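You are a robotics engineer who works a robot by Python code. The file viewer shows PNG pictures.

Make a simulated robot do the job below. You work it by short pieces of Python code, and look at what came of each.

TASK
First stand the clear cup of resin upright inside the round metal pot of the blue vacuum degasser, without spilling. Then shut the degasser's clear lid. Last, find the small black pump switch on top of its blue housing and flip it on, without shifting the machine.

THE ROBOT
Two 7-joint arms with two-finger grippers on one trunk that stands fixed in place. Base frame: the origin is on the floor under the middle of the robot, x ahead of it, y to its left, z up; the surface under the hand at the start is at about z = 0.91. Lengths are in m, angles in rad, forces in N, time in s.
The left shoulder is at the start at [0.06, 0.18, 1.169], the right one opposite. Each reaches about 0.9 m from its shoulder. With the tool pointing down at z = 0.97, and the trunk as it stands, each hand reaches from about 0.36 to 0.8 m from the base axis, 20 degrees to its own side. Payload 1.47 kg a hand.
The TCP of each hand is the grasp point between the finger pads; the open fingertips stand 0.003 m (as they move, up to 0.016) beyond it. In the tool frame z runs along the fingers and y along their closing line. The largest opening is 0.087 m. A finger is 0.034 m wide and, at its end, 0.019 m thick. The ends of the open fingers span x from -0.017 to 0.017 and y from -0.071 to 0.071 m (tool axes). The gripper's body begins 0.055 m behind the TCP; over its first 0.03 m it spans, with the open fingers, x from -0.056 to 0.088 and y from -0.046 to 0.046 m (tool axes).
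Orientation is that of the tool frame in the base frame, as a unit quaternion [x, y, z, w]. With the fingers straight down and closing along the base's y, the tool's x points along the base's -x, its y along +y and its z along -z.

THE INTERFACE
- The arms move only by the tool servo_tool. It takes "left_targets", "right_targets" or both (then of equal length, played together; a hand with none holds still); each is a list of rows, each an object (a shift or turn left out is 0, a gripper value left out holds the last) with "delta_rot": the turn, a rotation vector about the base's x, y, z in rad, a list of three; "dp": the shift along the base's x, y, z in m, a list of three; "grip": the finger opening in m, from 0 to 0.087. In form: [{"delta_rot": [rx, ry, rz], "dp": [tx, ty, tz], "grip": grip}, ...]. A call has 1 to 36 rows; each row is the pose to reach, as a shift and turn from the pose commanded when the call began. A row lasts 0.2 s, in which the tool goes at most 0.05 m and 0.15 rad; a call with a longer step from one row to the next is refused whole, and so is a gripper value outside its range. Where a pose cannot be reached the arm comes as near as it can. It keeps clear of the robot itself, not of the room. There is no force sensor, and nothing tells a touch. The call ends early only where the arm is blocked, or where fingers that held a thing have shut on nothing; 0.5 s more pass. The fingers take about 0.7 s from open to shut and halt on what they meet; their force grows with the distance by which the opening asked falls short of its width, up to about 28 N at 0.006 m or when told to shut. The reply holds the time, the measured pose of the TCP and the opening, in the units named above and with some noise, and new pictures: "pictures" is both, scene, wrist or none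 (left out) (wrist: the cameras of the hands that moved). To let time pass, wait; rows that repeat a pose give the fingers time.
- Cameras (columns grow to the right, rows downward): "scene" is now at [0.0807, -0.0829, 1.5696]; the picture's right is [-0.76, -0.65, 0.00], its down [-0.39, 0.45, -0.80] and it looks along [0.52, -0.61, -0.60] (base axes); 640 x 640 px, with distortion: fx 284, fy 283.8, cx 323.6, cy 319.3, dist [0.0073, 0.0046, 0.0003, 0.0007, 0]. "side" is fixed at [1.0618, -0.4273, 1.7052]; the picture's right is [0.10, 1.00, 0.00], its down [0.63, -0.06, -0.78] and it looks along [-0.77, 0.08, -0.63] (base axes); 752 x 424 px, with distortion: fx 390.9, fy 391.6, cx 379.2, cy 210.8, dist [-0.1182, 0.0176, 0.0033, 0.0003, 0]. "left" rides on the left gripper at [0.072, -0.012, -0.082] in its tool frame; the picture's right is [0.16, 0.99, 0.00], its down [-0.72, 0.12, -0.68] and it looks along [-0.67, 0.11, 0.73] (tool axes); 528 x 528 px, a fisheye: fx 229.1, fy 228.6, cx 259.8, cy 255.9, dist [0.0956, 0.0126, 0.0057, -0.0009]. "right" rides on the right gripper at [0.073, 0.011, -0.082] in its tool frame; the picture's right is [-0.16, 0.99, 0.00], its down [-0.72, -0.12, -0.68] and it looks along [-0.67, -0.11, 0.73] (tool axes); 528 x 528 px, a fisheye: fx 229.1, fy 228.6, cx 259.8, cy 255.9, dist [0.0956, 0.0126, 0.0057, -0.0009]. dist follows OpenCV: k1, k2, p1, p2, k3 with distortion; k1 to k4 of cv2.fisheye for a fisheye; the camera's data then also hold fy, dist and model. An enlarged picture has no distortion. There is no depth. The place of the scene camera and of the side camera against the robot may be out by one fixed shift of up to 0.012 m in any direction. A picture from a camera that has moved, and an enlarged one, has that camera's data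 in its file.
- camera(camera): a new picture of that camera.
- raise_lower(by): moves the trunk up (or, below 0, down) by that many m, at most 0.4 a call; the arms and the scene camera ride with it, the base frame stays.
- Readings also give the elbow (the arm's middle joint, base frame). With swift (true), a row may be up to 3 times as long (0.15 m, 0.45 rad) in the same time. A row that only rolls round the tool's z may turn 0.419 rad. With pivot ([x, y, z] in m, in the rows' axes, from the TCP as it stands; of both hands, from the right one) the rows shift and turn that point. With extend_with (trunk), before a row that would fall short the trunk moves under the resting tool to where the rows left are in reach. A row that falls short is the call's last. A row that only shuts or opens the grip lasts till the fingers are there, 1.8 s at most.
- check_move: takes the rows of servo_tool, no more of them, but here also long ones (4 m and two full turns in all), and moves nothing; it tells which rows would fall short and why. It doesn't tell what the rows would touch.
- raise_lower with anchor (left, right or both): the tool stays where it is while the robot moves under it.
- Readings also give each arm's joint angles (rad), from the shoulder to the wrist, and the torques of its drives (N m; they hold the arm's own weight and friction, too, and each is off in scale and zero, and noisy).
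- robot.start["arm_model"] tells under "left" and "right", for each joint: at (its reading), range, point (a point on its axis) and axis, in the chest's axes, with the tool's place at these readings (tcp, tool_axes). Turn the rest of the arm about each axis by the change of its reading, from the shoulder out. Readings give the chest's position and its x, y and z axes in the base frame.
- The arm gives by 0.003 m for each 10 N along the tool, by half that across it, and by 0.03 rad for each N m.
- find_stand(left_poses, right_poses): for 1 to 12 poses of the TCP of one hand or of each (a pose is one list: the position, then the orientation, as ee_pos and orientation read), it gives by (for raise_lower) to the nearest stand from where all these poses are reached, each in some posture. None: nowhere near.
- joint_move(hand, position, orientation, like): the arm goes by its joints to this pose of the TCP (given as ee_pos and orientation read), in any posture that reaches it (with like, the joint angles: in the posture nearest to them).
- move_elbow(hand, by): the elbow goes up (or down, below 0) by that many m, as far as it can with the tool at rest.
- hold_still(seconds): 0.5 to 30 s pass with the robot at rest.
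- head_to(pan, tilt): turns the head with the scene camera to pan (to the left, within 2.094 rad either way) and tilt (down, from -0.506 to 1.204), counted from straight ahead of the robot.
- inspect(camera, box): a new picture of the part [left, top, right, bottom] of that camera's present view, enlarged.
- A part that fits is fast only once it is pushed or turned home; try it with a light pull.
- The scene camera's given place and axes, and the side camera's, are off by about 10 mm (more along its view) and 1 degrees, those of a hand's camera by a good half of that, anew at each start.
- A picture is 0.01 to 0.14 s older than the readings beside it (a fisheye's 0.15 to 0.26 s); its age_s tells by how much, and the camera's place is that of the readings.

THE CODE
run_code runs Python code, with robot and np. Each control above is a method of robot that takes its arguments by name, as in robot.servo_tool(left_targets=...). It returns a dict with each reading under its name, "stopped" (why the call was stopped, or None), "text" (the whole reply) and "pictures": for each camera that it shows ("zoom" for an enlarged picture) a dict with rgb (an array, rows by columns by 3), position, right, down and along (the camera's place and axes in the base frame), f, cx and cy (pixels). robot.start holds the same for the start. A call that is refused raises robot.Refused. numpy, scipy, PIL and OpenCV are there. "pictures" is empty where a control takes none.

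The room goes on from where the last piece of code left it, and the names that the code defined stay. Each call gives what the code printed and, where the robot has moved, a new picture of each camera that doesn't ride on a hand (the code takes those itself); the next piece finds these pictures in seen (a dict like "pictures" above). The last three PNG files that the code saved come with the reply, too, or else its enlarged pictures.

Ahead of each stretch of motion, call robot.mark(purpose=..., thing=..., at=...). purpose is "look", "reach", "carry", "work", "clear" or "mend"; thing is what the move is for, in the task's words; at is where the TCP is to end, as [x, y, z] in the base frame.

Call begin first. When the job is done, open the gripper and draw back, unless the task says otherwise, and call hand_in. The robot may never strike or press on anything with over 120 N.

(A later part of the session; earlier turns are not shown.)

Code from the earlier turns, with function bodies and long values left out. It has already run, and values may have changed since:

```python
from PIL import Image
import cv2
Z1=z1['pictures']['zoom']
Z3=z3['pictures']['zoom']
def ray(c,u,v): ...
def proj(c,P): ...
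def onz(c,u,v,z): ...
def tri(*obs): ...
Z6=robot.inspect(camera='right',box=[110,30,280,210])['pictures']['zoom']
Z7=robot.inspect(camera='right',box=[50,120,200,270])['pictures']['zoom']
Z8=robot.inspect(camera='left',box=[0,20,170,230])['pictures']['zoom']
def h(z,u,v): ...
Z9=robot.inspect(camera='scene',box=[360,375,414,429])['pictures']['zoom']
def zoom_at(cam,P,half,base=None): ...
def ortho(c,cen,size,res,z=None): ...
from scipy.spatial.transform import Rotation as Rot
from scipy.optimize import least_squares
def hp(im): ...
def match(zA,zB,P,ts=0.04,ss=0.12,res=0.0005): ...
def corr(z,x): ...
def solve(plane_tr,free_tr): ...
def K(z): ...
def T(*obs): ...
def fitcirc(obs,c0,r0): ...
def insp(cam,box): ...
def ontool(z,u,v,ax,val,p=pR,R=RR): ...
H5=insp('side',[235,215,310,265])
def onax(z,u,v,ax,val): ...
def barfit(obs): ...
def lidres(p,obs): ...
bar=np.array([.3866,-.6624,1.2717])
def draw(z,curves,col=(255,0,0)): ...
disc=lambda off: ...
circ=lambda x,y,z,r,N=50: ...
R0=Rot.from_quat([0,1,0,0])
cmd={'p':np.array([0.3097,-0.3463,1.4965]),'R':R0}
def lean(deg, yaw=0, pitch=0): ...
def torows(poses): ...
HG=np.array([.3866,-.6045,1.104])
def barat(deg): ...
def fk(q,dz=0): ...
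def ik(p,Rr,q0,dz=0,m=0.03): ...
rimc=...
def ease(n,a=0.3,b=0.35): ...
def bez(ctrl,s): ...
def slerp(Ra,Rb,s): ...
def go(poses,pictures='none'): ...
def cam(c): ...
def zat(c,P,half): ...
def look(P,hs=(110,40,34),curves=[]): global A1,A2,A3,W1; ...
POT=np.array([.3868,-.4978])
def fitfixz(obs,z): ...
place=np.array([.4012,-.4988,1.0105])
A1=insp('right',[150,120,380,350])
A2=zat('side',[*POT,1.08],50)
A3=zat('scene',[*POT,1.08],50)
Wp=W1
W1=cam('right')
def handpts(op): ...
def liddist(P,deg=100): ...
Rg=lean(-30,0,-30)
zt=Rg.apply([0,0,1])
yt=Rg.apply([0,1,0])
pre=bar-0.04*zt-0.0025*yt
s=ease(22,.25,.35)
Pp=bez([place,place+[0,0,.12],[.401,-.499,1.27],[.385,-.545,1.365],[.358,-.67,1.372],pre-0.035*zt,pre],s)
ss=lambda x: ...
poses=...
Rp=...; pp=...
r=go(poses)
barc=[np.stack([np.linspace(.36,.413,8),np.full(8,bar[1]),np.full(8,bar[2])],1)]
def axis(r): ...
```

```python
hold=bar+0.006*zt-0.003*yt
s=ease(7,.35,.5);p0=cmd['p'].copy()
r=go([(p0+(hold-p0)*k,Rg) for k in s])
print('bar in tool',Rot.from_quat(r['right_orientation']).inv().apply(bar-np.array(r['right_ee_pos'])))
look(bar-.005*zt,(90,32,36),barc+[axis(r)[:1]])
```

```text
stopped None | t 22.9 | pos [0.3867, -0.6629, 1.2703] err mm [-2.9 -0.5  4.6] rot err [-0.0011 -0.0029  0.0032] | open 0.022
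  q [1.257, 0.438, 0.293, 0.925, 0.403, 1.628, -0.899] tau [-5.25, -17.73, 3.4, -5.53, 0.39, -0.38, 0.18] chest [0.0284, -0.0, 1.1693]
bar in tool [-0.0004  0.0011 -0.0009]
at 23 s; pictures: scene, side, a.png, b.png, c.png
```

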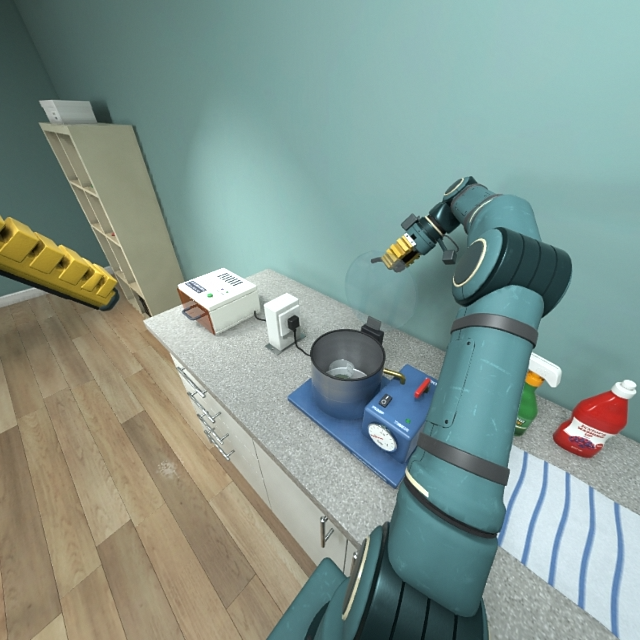

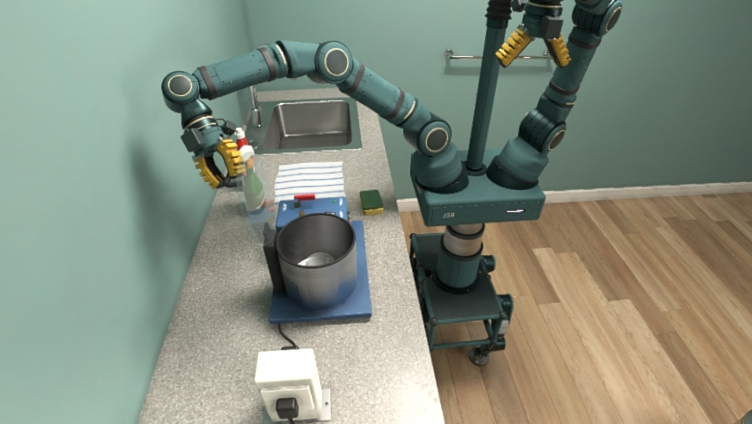

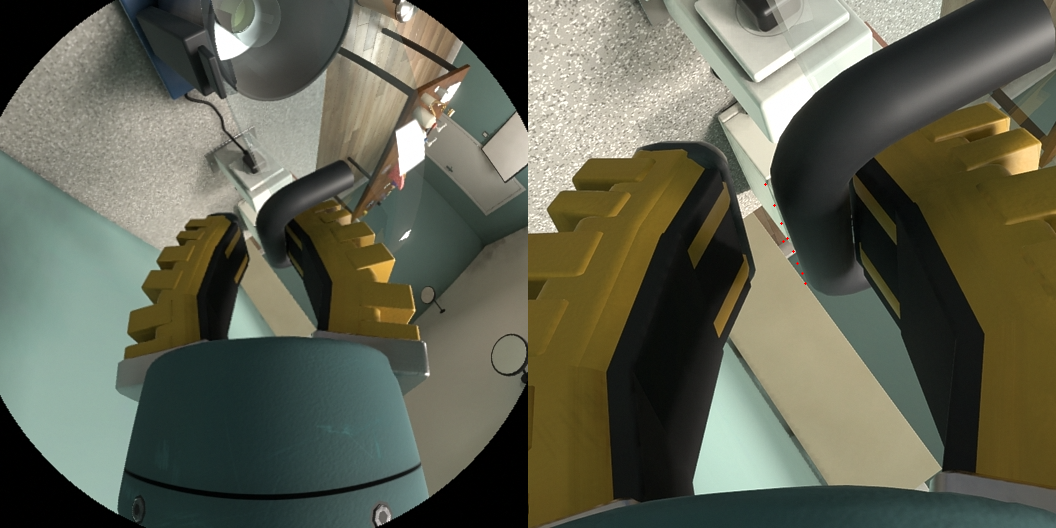

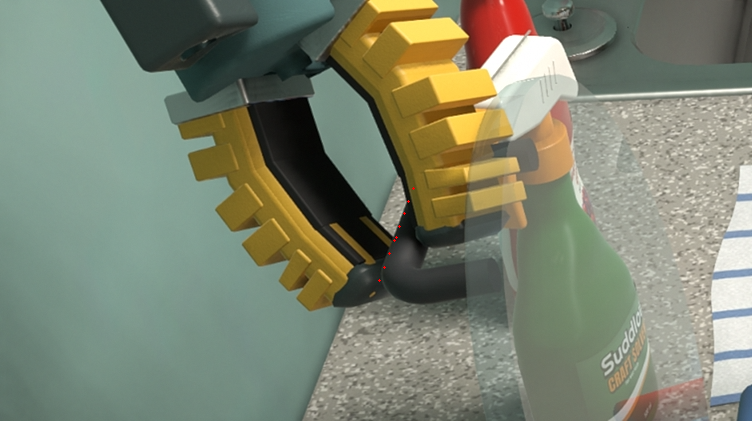

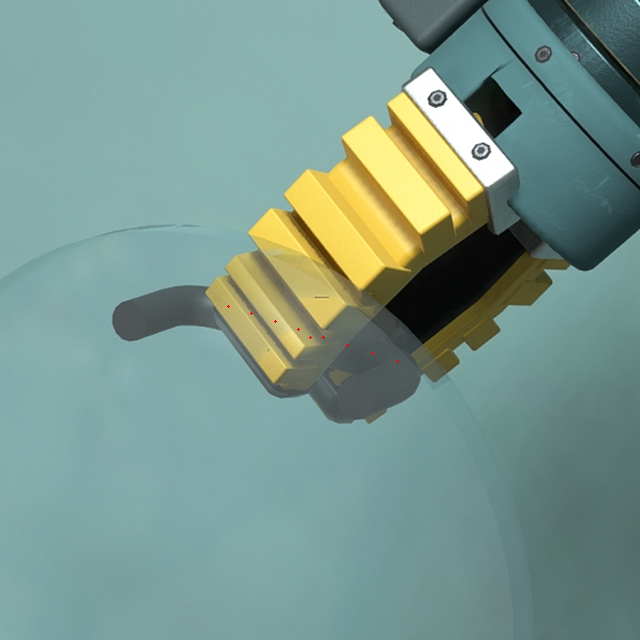

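```python
hold2=barat(98.2)+0.002*zt-0.001*yt
p0=cmd['p'].copy();print(hold2-p0,hold2-np.array(r['right_ee_pos']))
r=go([(p0+(hold2-p0)*k,Rg,0.007) for k in (.35,.75,1,1)])
print('bar in tool',Rot.from_quat(r['right_orientation']).inv().apply(barat(98.2)-np.array(r['right_ee_pos'])))
def barcurve(d):
    b=barat(d);return [np.stack([np.linspace(.36,.413,8),np.full(8,b[1]),np.full(8,b[2])],1)]
look(bar-.005*zt,(90,32,36),barcurve(98.2)+[axis(r)[:1]])
M1=insp('scene',[360,375,414,429])
def shift(a,b): return cv2.phaseCorrelate(hp(a['rgb']),hp(b['rgb']))
print('machine shift px',shift(Z9,M1),M1['position']-Z9['position'])
M2=insp('side',[235,215,310,265]);print('side',shift({'rgb':H5['rgb'][:,400:]},{'rgb':M2['rgb'][:,400:]}))
```

```text
[-0.002   0.0053  0.0057] [0.0009 0.0058 0.0011]
stopped None | t 23.8 | pos [0.3883, -0.6574, 1.2732] err mm [ 0.7 -0.3  1.8] rot err [ 0.0015 -0.007   0.0092] | open 0.0095
  q [1.26, 0.417, 0.297, 0.956, 0.41, 1.62, -0.906] tau [-3.54, -21.15, 3.18, -6.43, 0.69, -0.04, 0.18] chest [0.0297, 0.0011, 1.1691]
bar in tool [ 0.0014  0.0004 -0.0009]
machine shift px ((-0.2575583664622627, -0.4375636691148088), 0.9797434677183628) [-0.0003 -0.0001 -0.0001]
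side ((0.024663932417439582, -0.02333784040786213), 0.8336353614987659)
at 24 s; pictures: scene, side, a.png, b.png, c.png
```

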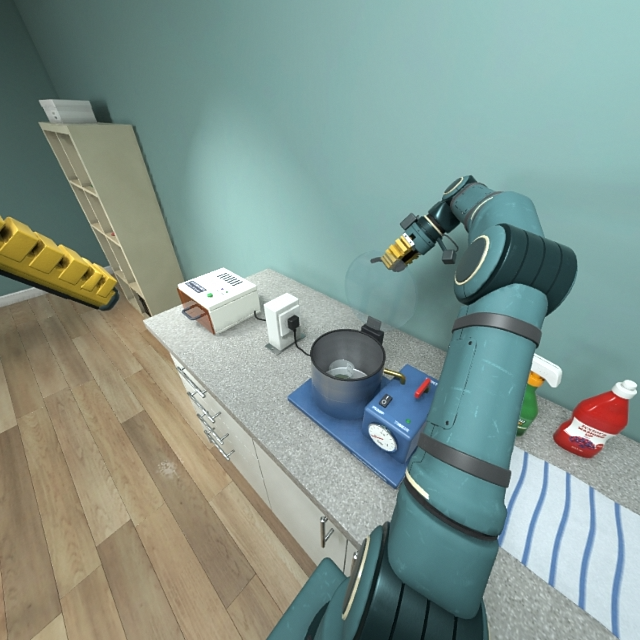

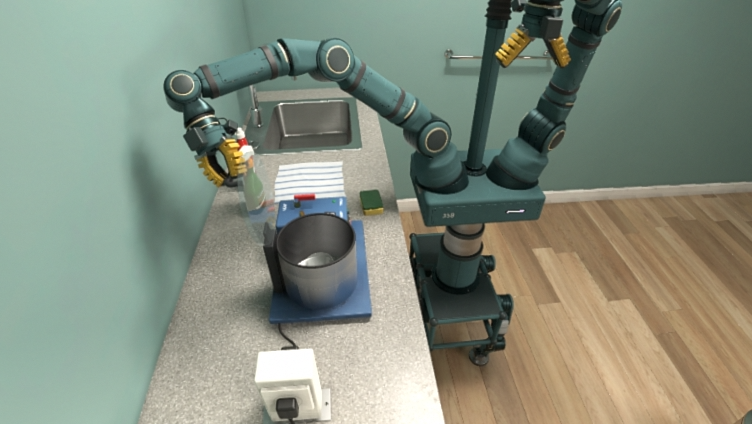

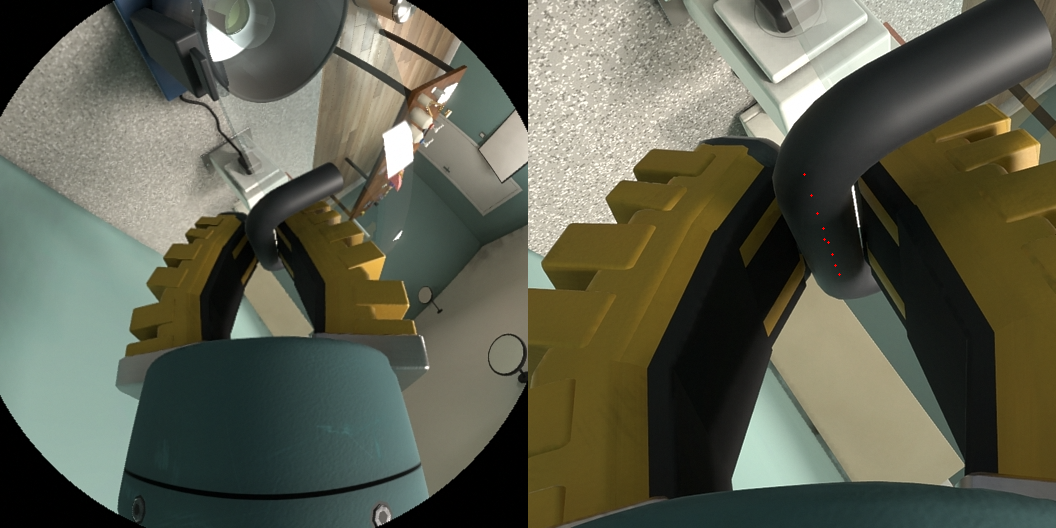

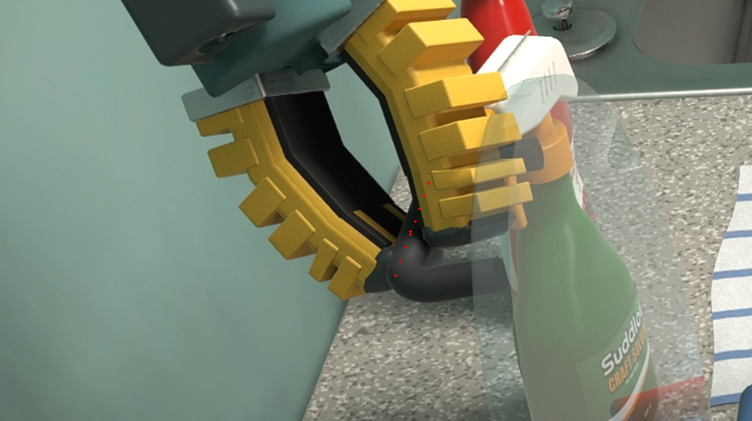

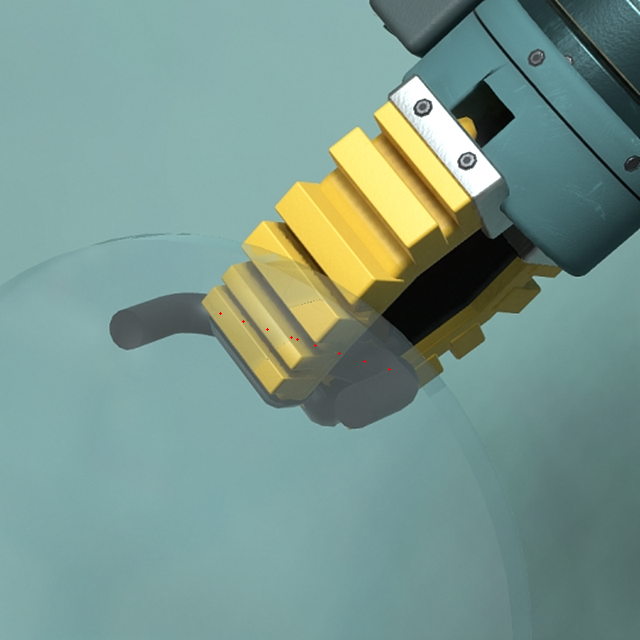

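```python
def lidpose(a):
    k=(98.2-a)/98.2
    Rr=lean(-30+55*k,0,-30+26*np.sin(np.pi/2*min(1,k/.58)))
    return barat(a)+Rr.apply([0,-0.001*max(0,1-3*k),0.002+0.001*min(1,2*k)]),Rr
s=ease(15,.3,.3);poses=[lidpose(98.2-(98.2-42)*k) for k in s]
c=robot.check_move(right_targets=torows(poses))['text'];print(c)
if 'every row' in c:
    robot.mark(purpose='work',thing="degasser's clear lid",at=[float(a) for a in lidpose(0)[0]])
    r=go(poses)
    print('bar in tool',Rot.from_quat(r['right_orientation']).inv().apply(barat(42)-np.array(r['right_ee_pos'])))
    look(barat(42),(90,32,40),barcurve(42)+[axis(r)[:1]])
    M1=insp('scene',[360,375,414,429]);print('machine shift px',shift(Z9,M1))
```

```text
every row is in reach
stopped None | t 27.4 | pos [0.388, -0.4912, 1.24] err mm [1.2 1.8 1. ] rot err [-0.0001 -0.0042 -0.0029] | open 0.0095
  q [0.904, -0.012, 0.339, 1.735, -0.295, 1.164, -0.496] tau [-1.66, -15.52, 1.61, -7.75, -0.42, 0.28, 0.04] chest [0.031, 0.0006, 1.1696]
bar in tool [ 0.0012 -0.0018 -0.002 ]
machine shift px ((4.199801737287544, 0.2964862657282765), 0.7952382607385516)
at 27 s; pictures: scene, side, a.png, b.png, c.png
```

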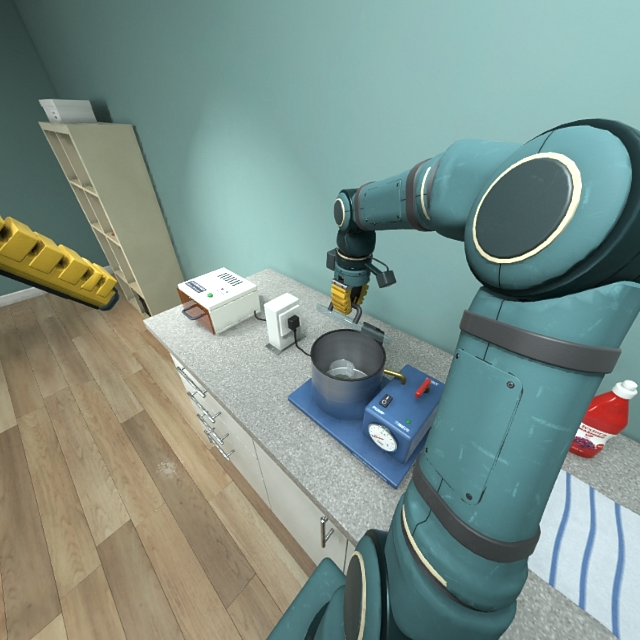

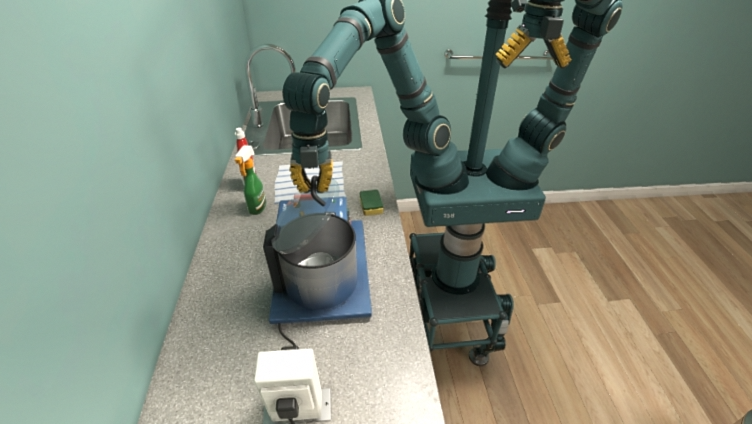

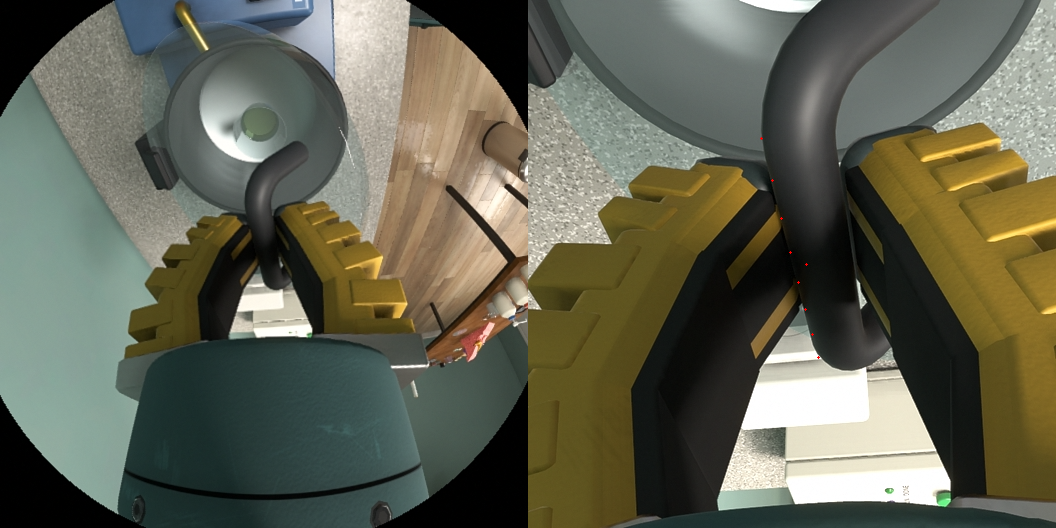

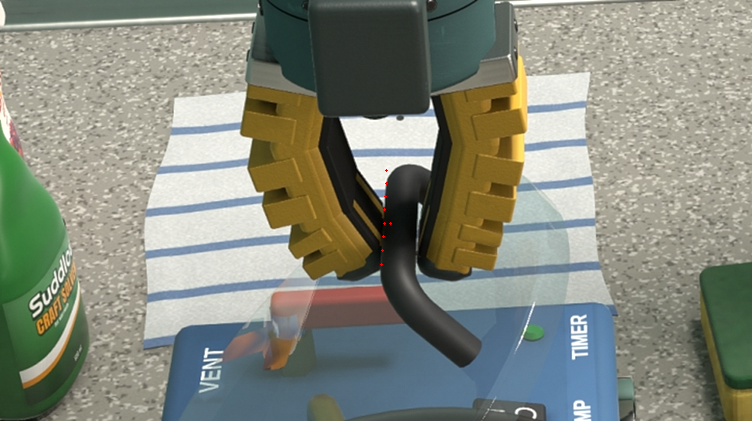

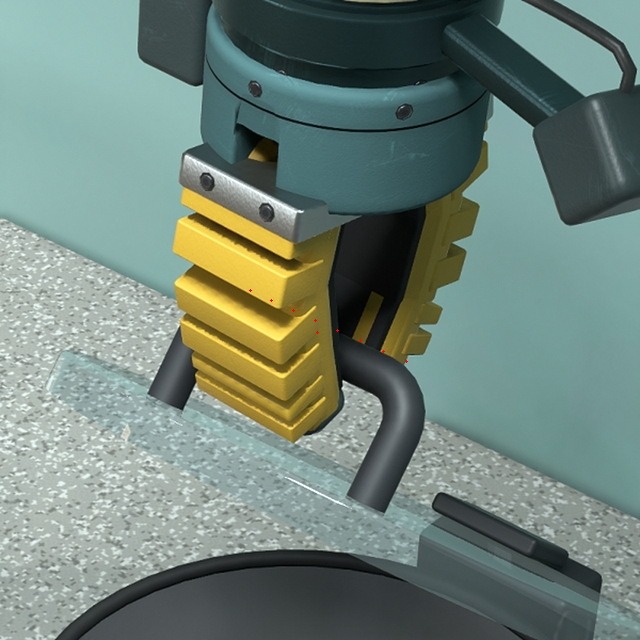

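```python
def barfit(obs,x0):
    def res(p):
        r=[]
        for z,u,v in obs:
            o,d=ray(K(z),u,v);d2=d[1:]/np.linalg.norm(d[1:]);w=p[:2]-o[1:]
            r.append(w[0]*d2[1]-w[1]*d2[0])
        return r
    s=least_squares(res,x0,x_scale=.001);return s.x,s.fun
b1,f=barfit([(A2,401,225),(A3,355,358),(A1,295,250)],[-.49,1.235]);print('bar',b1,f,'pred',barat(42),'radius',np.linalg.norm(b1-HG[1:]),np.linalg.norm((bar-HG)[1:]))
print('angle',np.degrees(np.arctan2(*(b1-HG[1:])[::-1]))-np.degrees(np.arctan2(*(bar-HG)[:0:-1]))+100)
print('postB',T((A2,470,355),(A3,165,404)),'postA',T((A3,367,505),(W1,301,151)))
print('bar in tool',Rot.from_quat(r['right_orientation']).inv().apply(np.r_[.3866,b1]-np.array(r['right_ee_pos'])))
M3=insp('side',[230,170,390,330]);print('plate shift px',shift({'rgb':Z3['rgb'][330:410,262:552]},{'rgb':M3['rgb'][330:410,262:552]}),shift({'rgb':Z3['rgb'][60:110,300:470]},{'rgb':M3['rgb'][60:110,300:470]}))
Image.fromarray(np.vstack([M3['rgb'],np.clip(128+2*(M3['rgb'].astype(int)-Z3['rgb']),0,255).astype(np.uint8)])).save('a.png')
SW1=insp('right',[200,0,330,60]);Image.fromarray(SW1['rgb']).save('b.png')
```

```text
bar [-0.4877  1.24  ] [ 0.0001 -0.     -0.0001] pred [ 0.3866 -0.493   1.242 ] radius 0.17923369772520373 0.17741392279074375
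angle 40.30558593418144
postB (array([ 0.4225, -0.4684,  1.2119]), [0.0004, 0.0004]) postA (array([ 0.3523, -0.4675,  1.2136]), [0.0009, 0.0009])
bar in tool [ 0.0014  0.0034 -0.0002]
plate shift px ((0.005584728763693647, 0.011996984800788368), 0.9938781640529633) ((0.05111452224245738, -0.026512822978173034), 0.5224751239352756)
at 27 s; pictures: a.png, b.png
```

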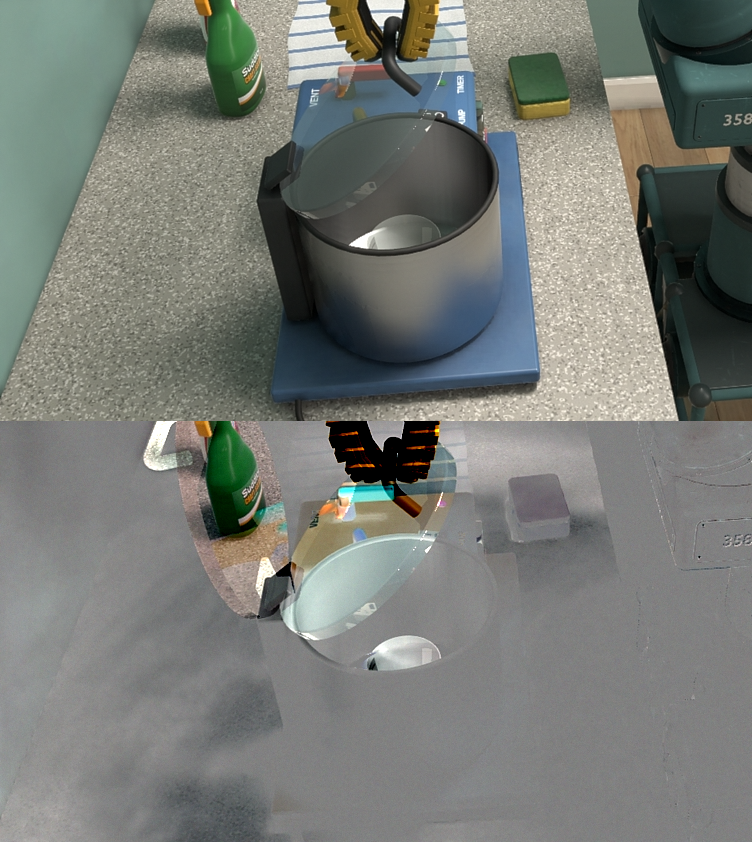

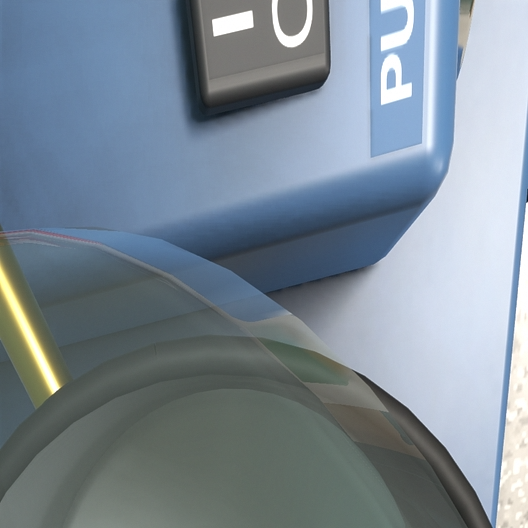

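```python
HG=np.array([.3866,-.6028,1.1033]);print(barat(40.2),barat(0))
l0=-30+55*(98.2-42)/98.2
def lidpose2(a):
    Rr=lean(np.interp(a,[0,42],[30,l0]),0,-4)
    return barat(a)+Rr.apply([0,0,0.003]),Rr
off=cmd['p']-lidpose2(42)[0];print(off)
s=ease(15,.25,.6)
poses=[(lidpose2(42*(1-k))[0]+off*max(0,1-k/.2),lidpose2(42*(1-k))[1]) for k in s]
c=robot.check_move(right_targets=torows(poses))['text'];print(c)
if 'every row' in c:
    robot.mark(purpose='work',thing="degasser's clear lid",at=[float(a) for a in poses[-1][0]])
    r=go(poses)
    print('bar in tool',Rot.from_quat(r['right_orientation']).inv().apply(barat(0)-np.array(r['right_ee_pos'])))
    look(barat(0)+[0,-.02,-.02],(110,40,45),barcurve(0)+[axis(r)[:1]])
```

```text
[ 0.3866 -0.4872  1.2395] [ 0.3866 -0.4266  1.1328]
[ 0.     -0.0014 -0.0011]
every row is in reach
stopped None | t 31.0 | pos [0.3888, -0.4307, 1.1366] err mm [ 2.  -2.6  6.4] rot err [-0.0108 -0.009  -0.0001] | open 0.011
  q [0.789, 0.026, 0.494, 2.243, -1.194, 0.89, 0.483] tau [-3.47, -6.29, 3.4, 0.03, 1.9, -0.08, 0.0] chest [0.0307, 0.0001, 1.1697]
bar in tool [0.0023 0.0055 0.0011]
at 31 s; pictures: scene, side, a.png, b.png, c.png
```

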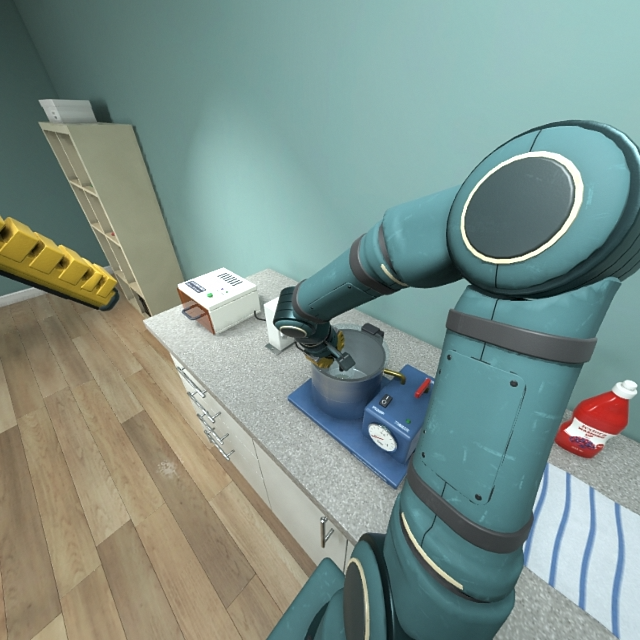

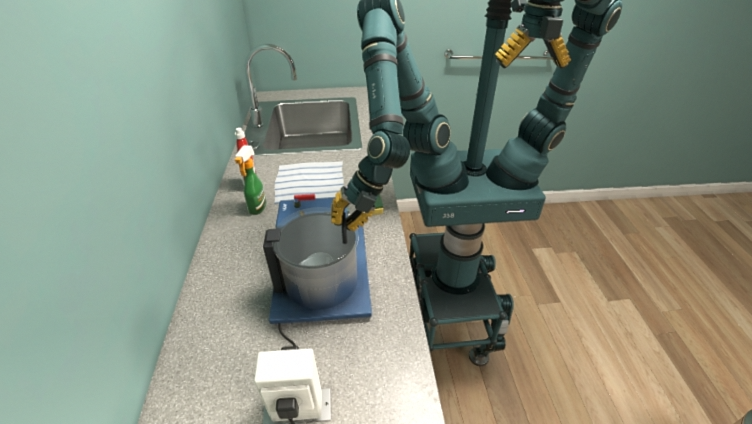

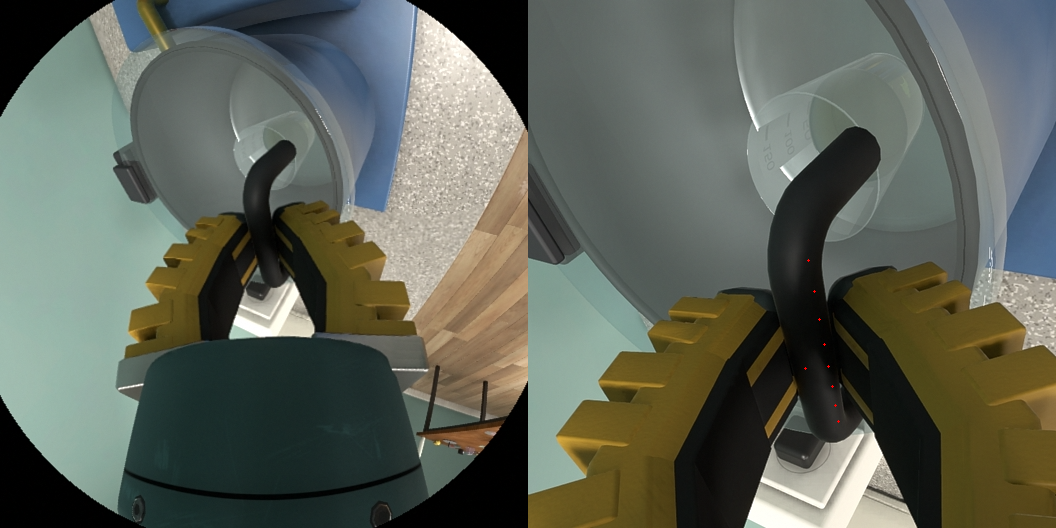

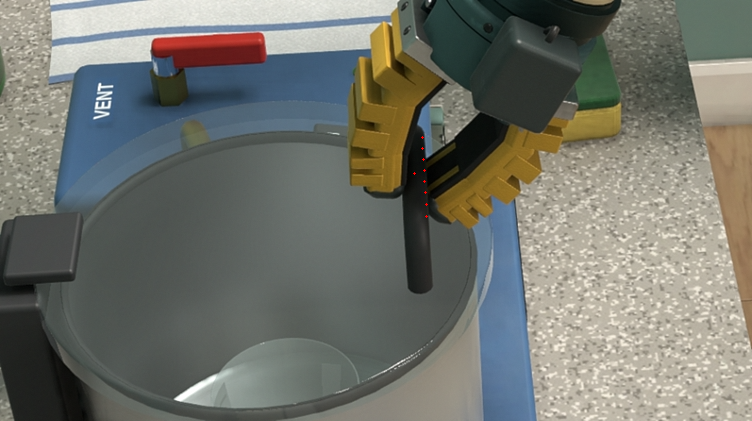

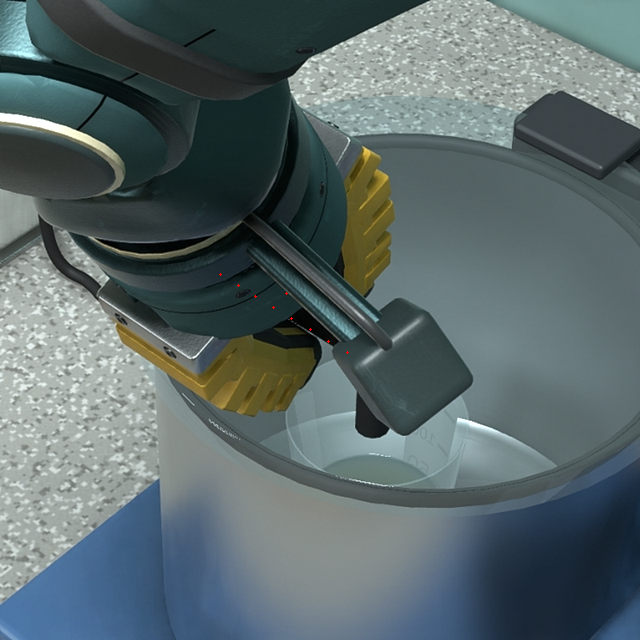

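```python
print('bar',barfit([(A2,415,185),(A1,275,330)],[-.43,1.135]))
print('postA',T((A3,371,428),(A1,331,150)))
print('I',T((Z9,323,270),h(Z7,987,62),h(Z8,432,497),(SW1,233,22)))
print('I ends',T((Z9,334,253),h(Z7,976,64),(SW1,212,25)),T((Z9,311,287),h(Z7,998,60),(SW1,254,20)))
print('O',T((Z9,283,319),h(Z7,1020,54),h(Z8,458,502),(SW1,292,20)))
print('c +x-y',T((Z9,308,224),h(Z7,976,88),(SW1,203,91)))
print('c +x+y',T((Z9,224,329),h(Z7,1046,72),(SW1,329,69)))
print('c -x-y',T((Z9,381,265),h(Z7,963,37),h(Z8,407,472)))
print('c -x+y',T((Z9,298,372),h(Z7,1031,22),h(Z8,469,486)))
print('label',T((Z9,137,338),(SW1,371,157)),T((Z9,106,376),(SW1,421,143)))
print('pipe foot',T((Z9,506,97),h(Z7,824,95),h(Z8,315,470)),'pipe bend',T((Z9,510,30),h(Z7,815,105),h(Z8,287,465)))
print('vent tip',T((Z1,469,508),h(Z6,478,414),(Z3,393,67)))
print('gasket',fitcirc(rimc,[.38,-.5,1.08],.09))
M3=insp('side',[230,170,390,330]);print('plate shift px',shift({'rgb':Z3['rgb'][330:410,262:552]},{'rgb':M3['rgb'][330:410,262:552]}))
```

```text
bar (array([-0.4306,  1.1342]), array([-0., -0.]))
postA (array([ 0.3506, -0.4277,  1.1055]), [0.0002, 0.0002])
I (array([ 0.2529, -0.4739,  1.0495]), [0.0006, 0.0005, 0.0002, 0.0014])
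I ends (array([ 0.2529, -0.4782,  1.0502]), [0.0004, 0.0007, 0.001]) (array([ 0.2531, -0.4696,  1.0483]), [0.001, 0.0006, 0.0016])
O (array([ 0.2533, -0.4613,  1.0467]), [0.0006, 0.001, 0.0009, 0.0022])
c +x-y (array([ 0.2601, -0.4814,  1.0497]), [0.0003, 0.0009, 0.0007])
c +x+y (array([ 0.2606, -0.4535,  1.0444]), [0.0004, 0.0013, 0.0015])
c -x-y (array([ 0.2439, -0.4796,  1.0526]), [0.0006, 0.0002, 0.0005])
c -x+y (array([ 0.2444, -0.454 ,  1.0445]), [0.0009, 0.0004, 0.0009])
label (array([ 0.2736, -0.4438,  1.0403]), [0.0006, 0.0006]) (array([ 0.2733, -0.4324,  1.0406]), [0.0011, 0.0011])
pipe foot (array([ 0.2518, -0.5457,  1.0387]), [0.0007, 0.0001, 0.0007]) pipe bend (array([ 0.2531, -0.5431,  1.058 ]), [0.0007, 0.0005, 0.0011])
vent tip (array([ 0.202 , -0.5056,  1.0758]), [0.0006, 0.0007, 0.0003])
gasket (array([ 0.3866, -0.4975,  1.0892,  0.0896]), np.float64(0.0019525773946502123))
plate shift px ((-0.02343280848836571, -0.016708796510407353), 0.9718096829652786)
at 31 s; pictures: 209_zoom.png
```

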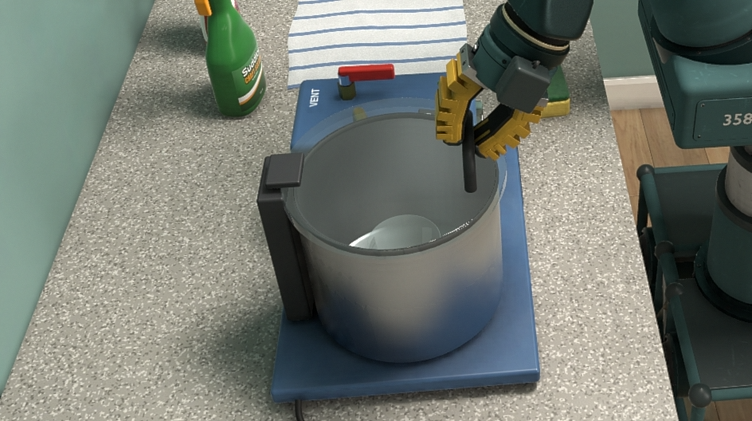

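```python
Rl=cmd['R'];zl=Rl.apply([0,0,1]);rel=np.array([.387,-.4300,1.1352])
robot.mark(purpose='clear',thing="degasser's clear lid",at=[float(a) for a in rel-0.035*zl])
p0=cmd['p'].copy()
r=go([(p0+(rel-p0)*k,Rl,0.022) for k in (.5,1)])
Rs=lean(5,0,-4);above=np.array([.2514,-.4925,1.092])
s=ease(15,.3,.4)
Pp=bez([rel,rel-0.045*zl,[.345,-.415,1.195],[.262,-.475,1.195],above+[0,0,.045],above],s)
poses=[(Pp[i],slerp(Rl,Rs,ss((k-.1)/.7)),0.022 if k<.25 else 0.0) for i,k in enumerate(s)]
bc=np.array([.3866,-.4306,1.1345])
def bardist(P):
    Q=P-bc;Q[:,0]=np.maximum(np.abs(Q[:,0])-.035,0);return np.linalg.norm(Q,axis=1).min()-.005
for p,Rr,g in poses:
    Q=p+Rr.apply(handpts(.022));print(p,g,round(liddist(Q,0),3),round(bardist(Q),3))
print(robot.check_move(right_targets=torows(poses+[(above-[0,0,.035],Rs)]))['text'])
Image.fromarray(cam('right')['rgb']).save('a.png')
```

```text
stopped None | t 32.0 | pos [0.3873, -0.4298, 1.1367] err mm [0.3 0.2 1.5] rot err [0.0015 0.0039 0.001 ] | open 0.0243
  q [0.792, 0.026, 0.49, 2.238, -1.171, 0.892, 0.457] tau [-3.64, -12.37, 3.61, -6.99, -0.22, 0.25, 0.08] chest [0.0307, 0.0003, 1.1696]
[ 0.3867 -0.428   1.1388] 0.022 0.01 0.006
[ 0.3849 -0.4225  1.1491] 0.022 0.02 0.007
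[ 0.3792 -0.4158  1.1649] 0.022 0.036 0.016
[ 0.3644 -0.4143  1.1808] 0.022 0.053 0.029
[ 0.3437 -0.4218  1.1891] 0.0 0.062 0.035
[ 0.3231 -0.4331  1.1925] 0.0 0.067 0.036
[ 0.3033 -0.4461  1.1924] 0.0 0.07 0.044
[ 0.2846 -0.4599  1.1877] 0.0 0.067 0.055
[ 0.2689 -0.4732  1.1761] 0.0 0.058 0.067
[ 0.2589 -0.4832  1.1575] 0.0 0.043 0.074
[ 0.2541 -0.4888  1.137 ] 0.0 0.027 0.079
[ 0.2522 -0.4914  1.1185] 0.0 0.018 0.075
[ 0.2515 -0.4923  1.1041] 0.0 0.018 0.067
[ 0.2514 -0.4925  1.0951] 0.0 0.018 0.063
[ 0.2514 -0.4925  1.092 ] 0.0 0.018 0.062
every row is in reach
at 32 s; pictures: scene, side, a.png
```

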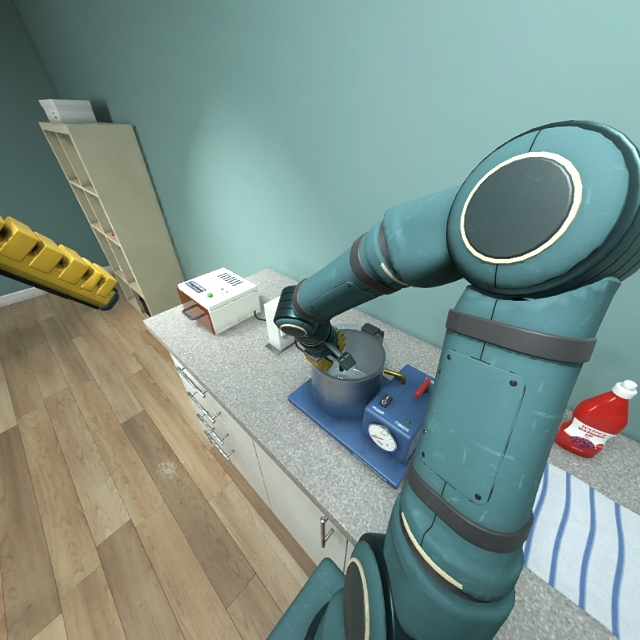

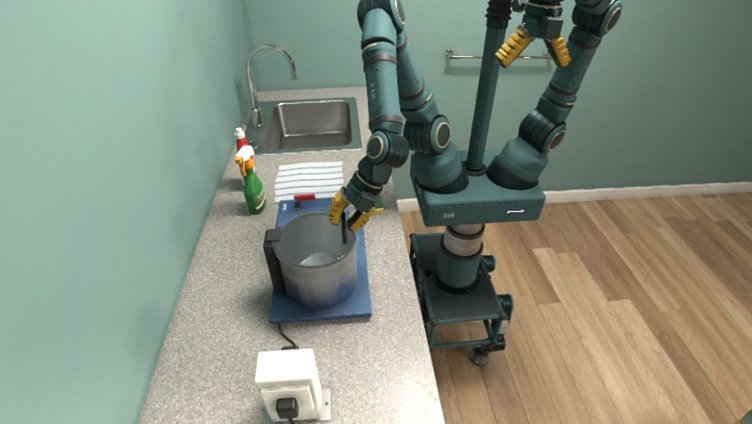

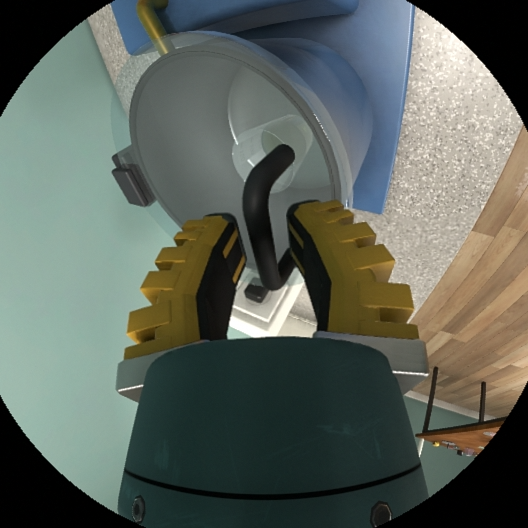

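```python
robot.mark(purpose='reach',thing='small black pump switch',at=[float(a) for a in above])
r=go(poses)
SWc=np.array([.2525,-.467,1.048])
swc=[np.array([[.2435,-.481,1.051],[.2615,-.481,1.051],[.2435,-.453,1.0445],[.2615,-.453,1.0445],[.2527,-.474,1.0495],[.2527,-.461,1.0467]])]
look(SWc+[0,-.015,.015],(70,28,30),swc+[axis(r)[:4]])
L1=zat('left',SWc+[0,-.015,.015],24)
Image.fromarray(np.hstack([W1['rgb'],draw(A1,swc+[axis(r)[:4]]),draw(L1,swc+[axis(r)[:4]])])).save('a.png')
```

```text
stopped None | t 35.4 | pos [0.2509, -0.4916, 1.0923] err mm [-0.5  0.9  0.3] rot err [-0.0007 -0.0025 -0.005 ] | open 0.0
  q [0.824, -0.108, -0.101, 2.276, -0.374, 0.607, -0.67] tau [-1.57, -11.16, 2.32, -6.49, 0.12, -0.22, 0.09] chest [0.0306, 0.0005, 1.1693]
at 35 s; pictures: scene, side, b.png, c.png, a.png
```

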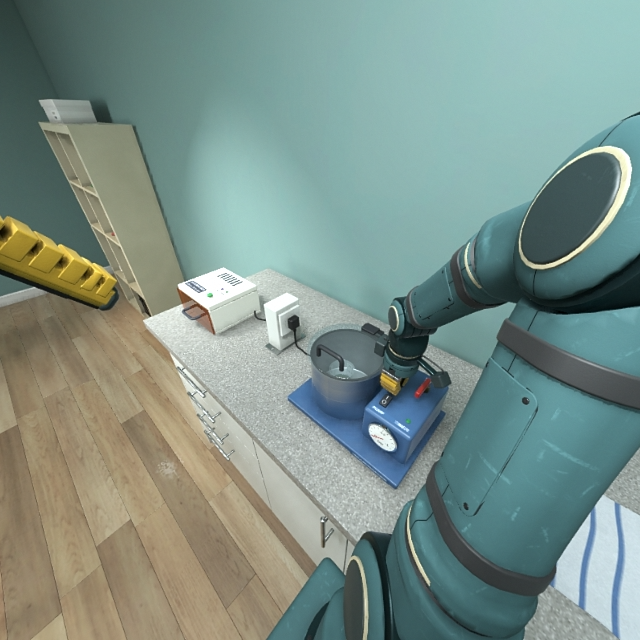

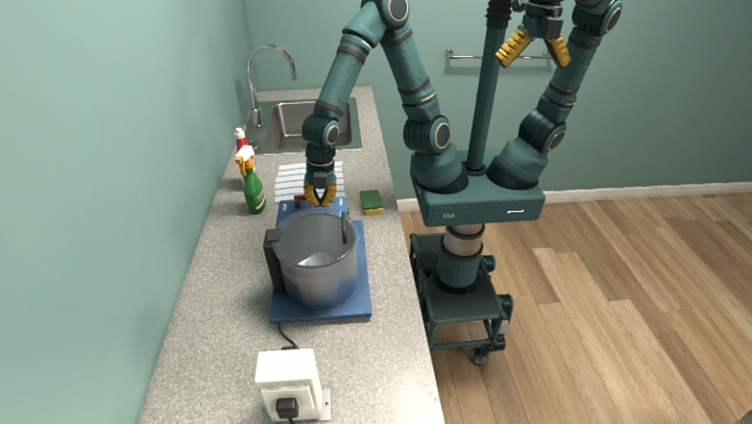

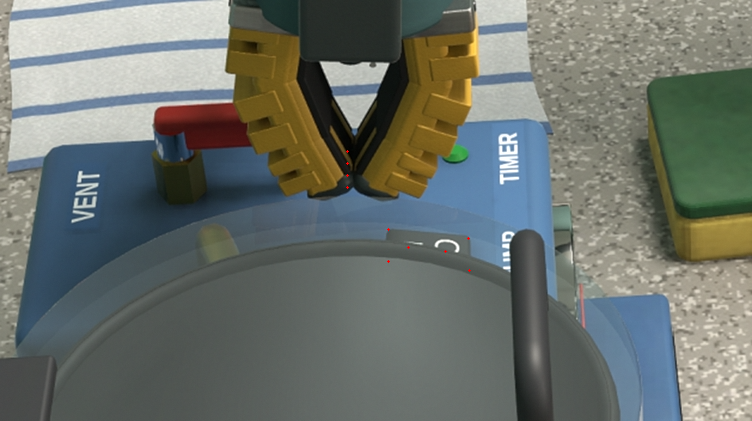

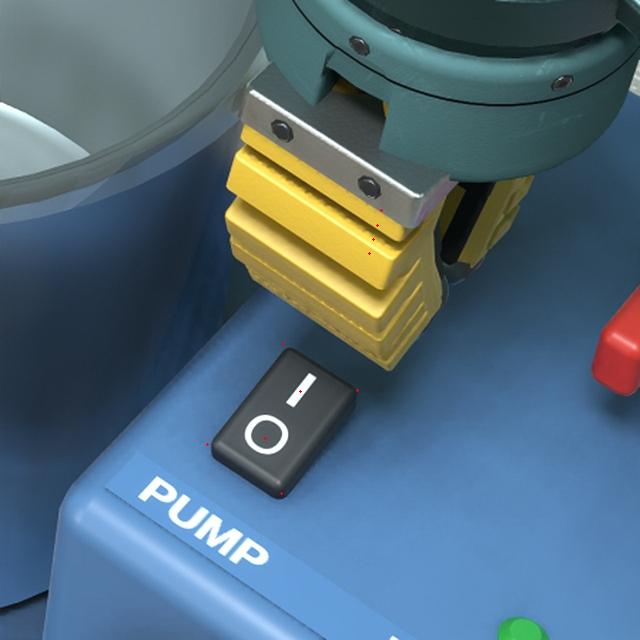

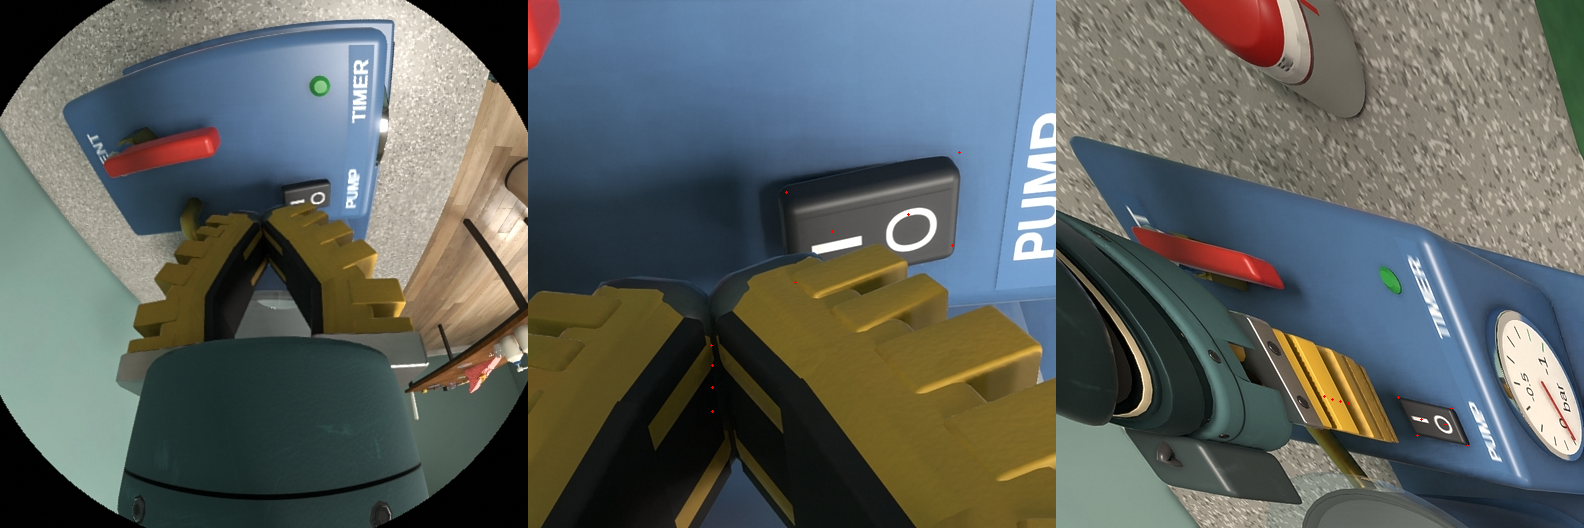

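```python
pN=np.array(r['right_ee_pos']);RN=Rot.from_quat(r['right_orientation'])
print('O',T((A1,383,230),(A3,266,434),(A2,447,247),(L1,387,424)))
print('I',T((A1,309,245),(A3,301,389),(L1,364,418)))
print('I far end',T((A1,284,249),(A3,311,374),(A2,403,244)))
print('led',T((W1,319,86),(A2,455,152),(L1,333,280)))
for n_,o in dict(rib=[(A3,388,369),(A1,356,247)],rib2=[(A2,420,196),(L1,340,441)]).items():
    P,e_=T(*o);print(n_,P,e_,P-pN)
for n_,(u,v) in dict(cap=(394,199),capin=(362,190),rib=(420,196),capL=(315,199)).items(): print(n_,ontool(A2,u,v,0,-.014,pN,RN),RN.apply(ontool(A2,u,v,0,-.014,pN,RN)))
```

```text
O (array([ 0.2531, -0.4605,  1.0489]), [0.0012, 0.0007, 0.0003, 0.0006])
I (array([ 0.2525, -0.4727,  1.0522]), [0.0012, 0.0004, 0.0009])
I far end (array([ 0.2533, -0.4768,  1.0522]), [0.0009, 0.0009, 0.0013])
led (array([ 0.1915, -0.4573,  1.0436]), [0.0013, 0.0004, 0.001])
rib [ 0.2335 -0.4673  1.081 ] [0.0013, 0.0013] [-0.0174  0.0243 -0.0113]
rib2 [ 0.266  -0.4678  1.0832] [0.0008, 0.0008] [ 0.0151  0.0238 -0.0091]
cap [-0.014   0.0163  0.0103] [ 0.0148  0.0153 -0.0106]
capin [-0.014   0.0054  0.0067] [ 0.0145  0.0048 -0.0061]
rib [-0.014   0.0252  0.0089] [ 0.0147  0.0243 -0.0101]
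capL [-0.014  -0.0106  0.0106] [ 0.0147 -0.0115 -0.0086]
at 35 s; pictures: none, as the robot has not moved
```

```python
press=np.array([.2520,-.4940,1.0615]);p0=cmd['p'].copy()
robot.mark(purpose='work',thing='small black pump switch',at=[float(a) for a in press])
r=go([(p0+(press-p0)*np.array([min(1,1.6*k),min(1,1.6*k),k]),Rs) for k in ease(8,.25,.6)])
look(SWc+[0,-.015,.015],(70,28,30))
L1=zat('left',SWc+[0,-.015,.015],24)
Image.fromarray(np.hstack([W1['rgb'],A1['rgb'],L1['rgb']])).save('a.png')
```

```text
stopped None | t 37.3 | pos [0.2534, -0.495, 1.0628] err mm [ 1.4 -1.   1.3] rot err [-0.0027 -0.0044 -0.003 ] | open 0.0
  q [0.834, -0.04, -0.115, 2.292, -0.4, 0.518, -0.649] tau [-1.55, -10.09, 1.71, -3.94, 0.33, 0.24, 0.01] chest [0.0307, 0.0003, 1.1694]
at 37 s; pictures: scene, side, b.png, c.png, a.png
```

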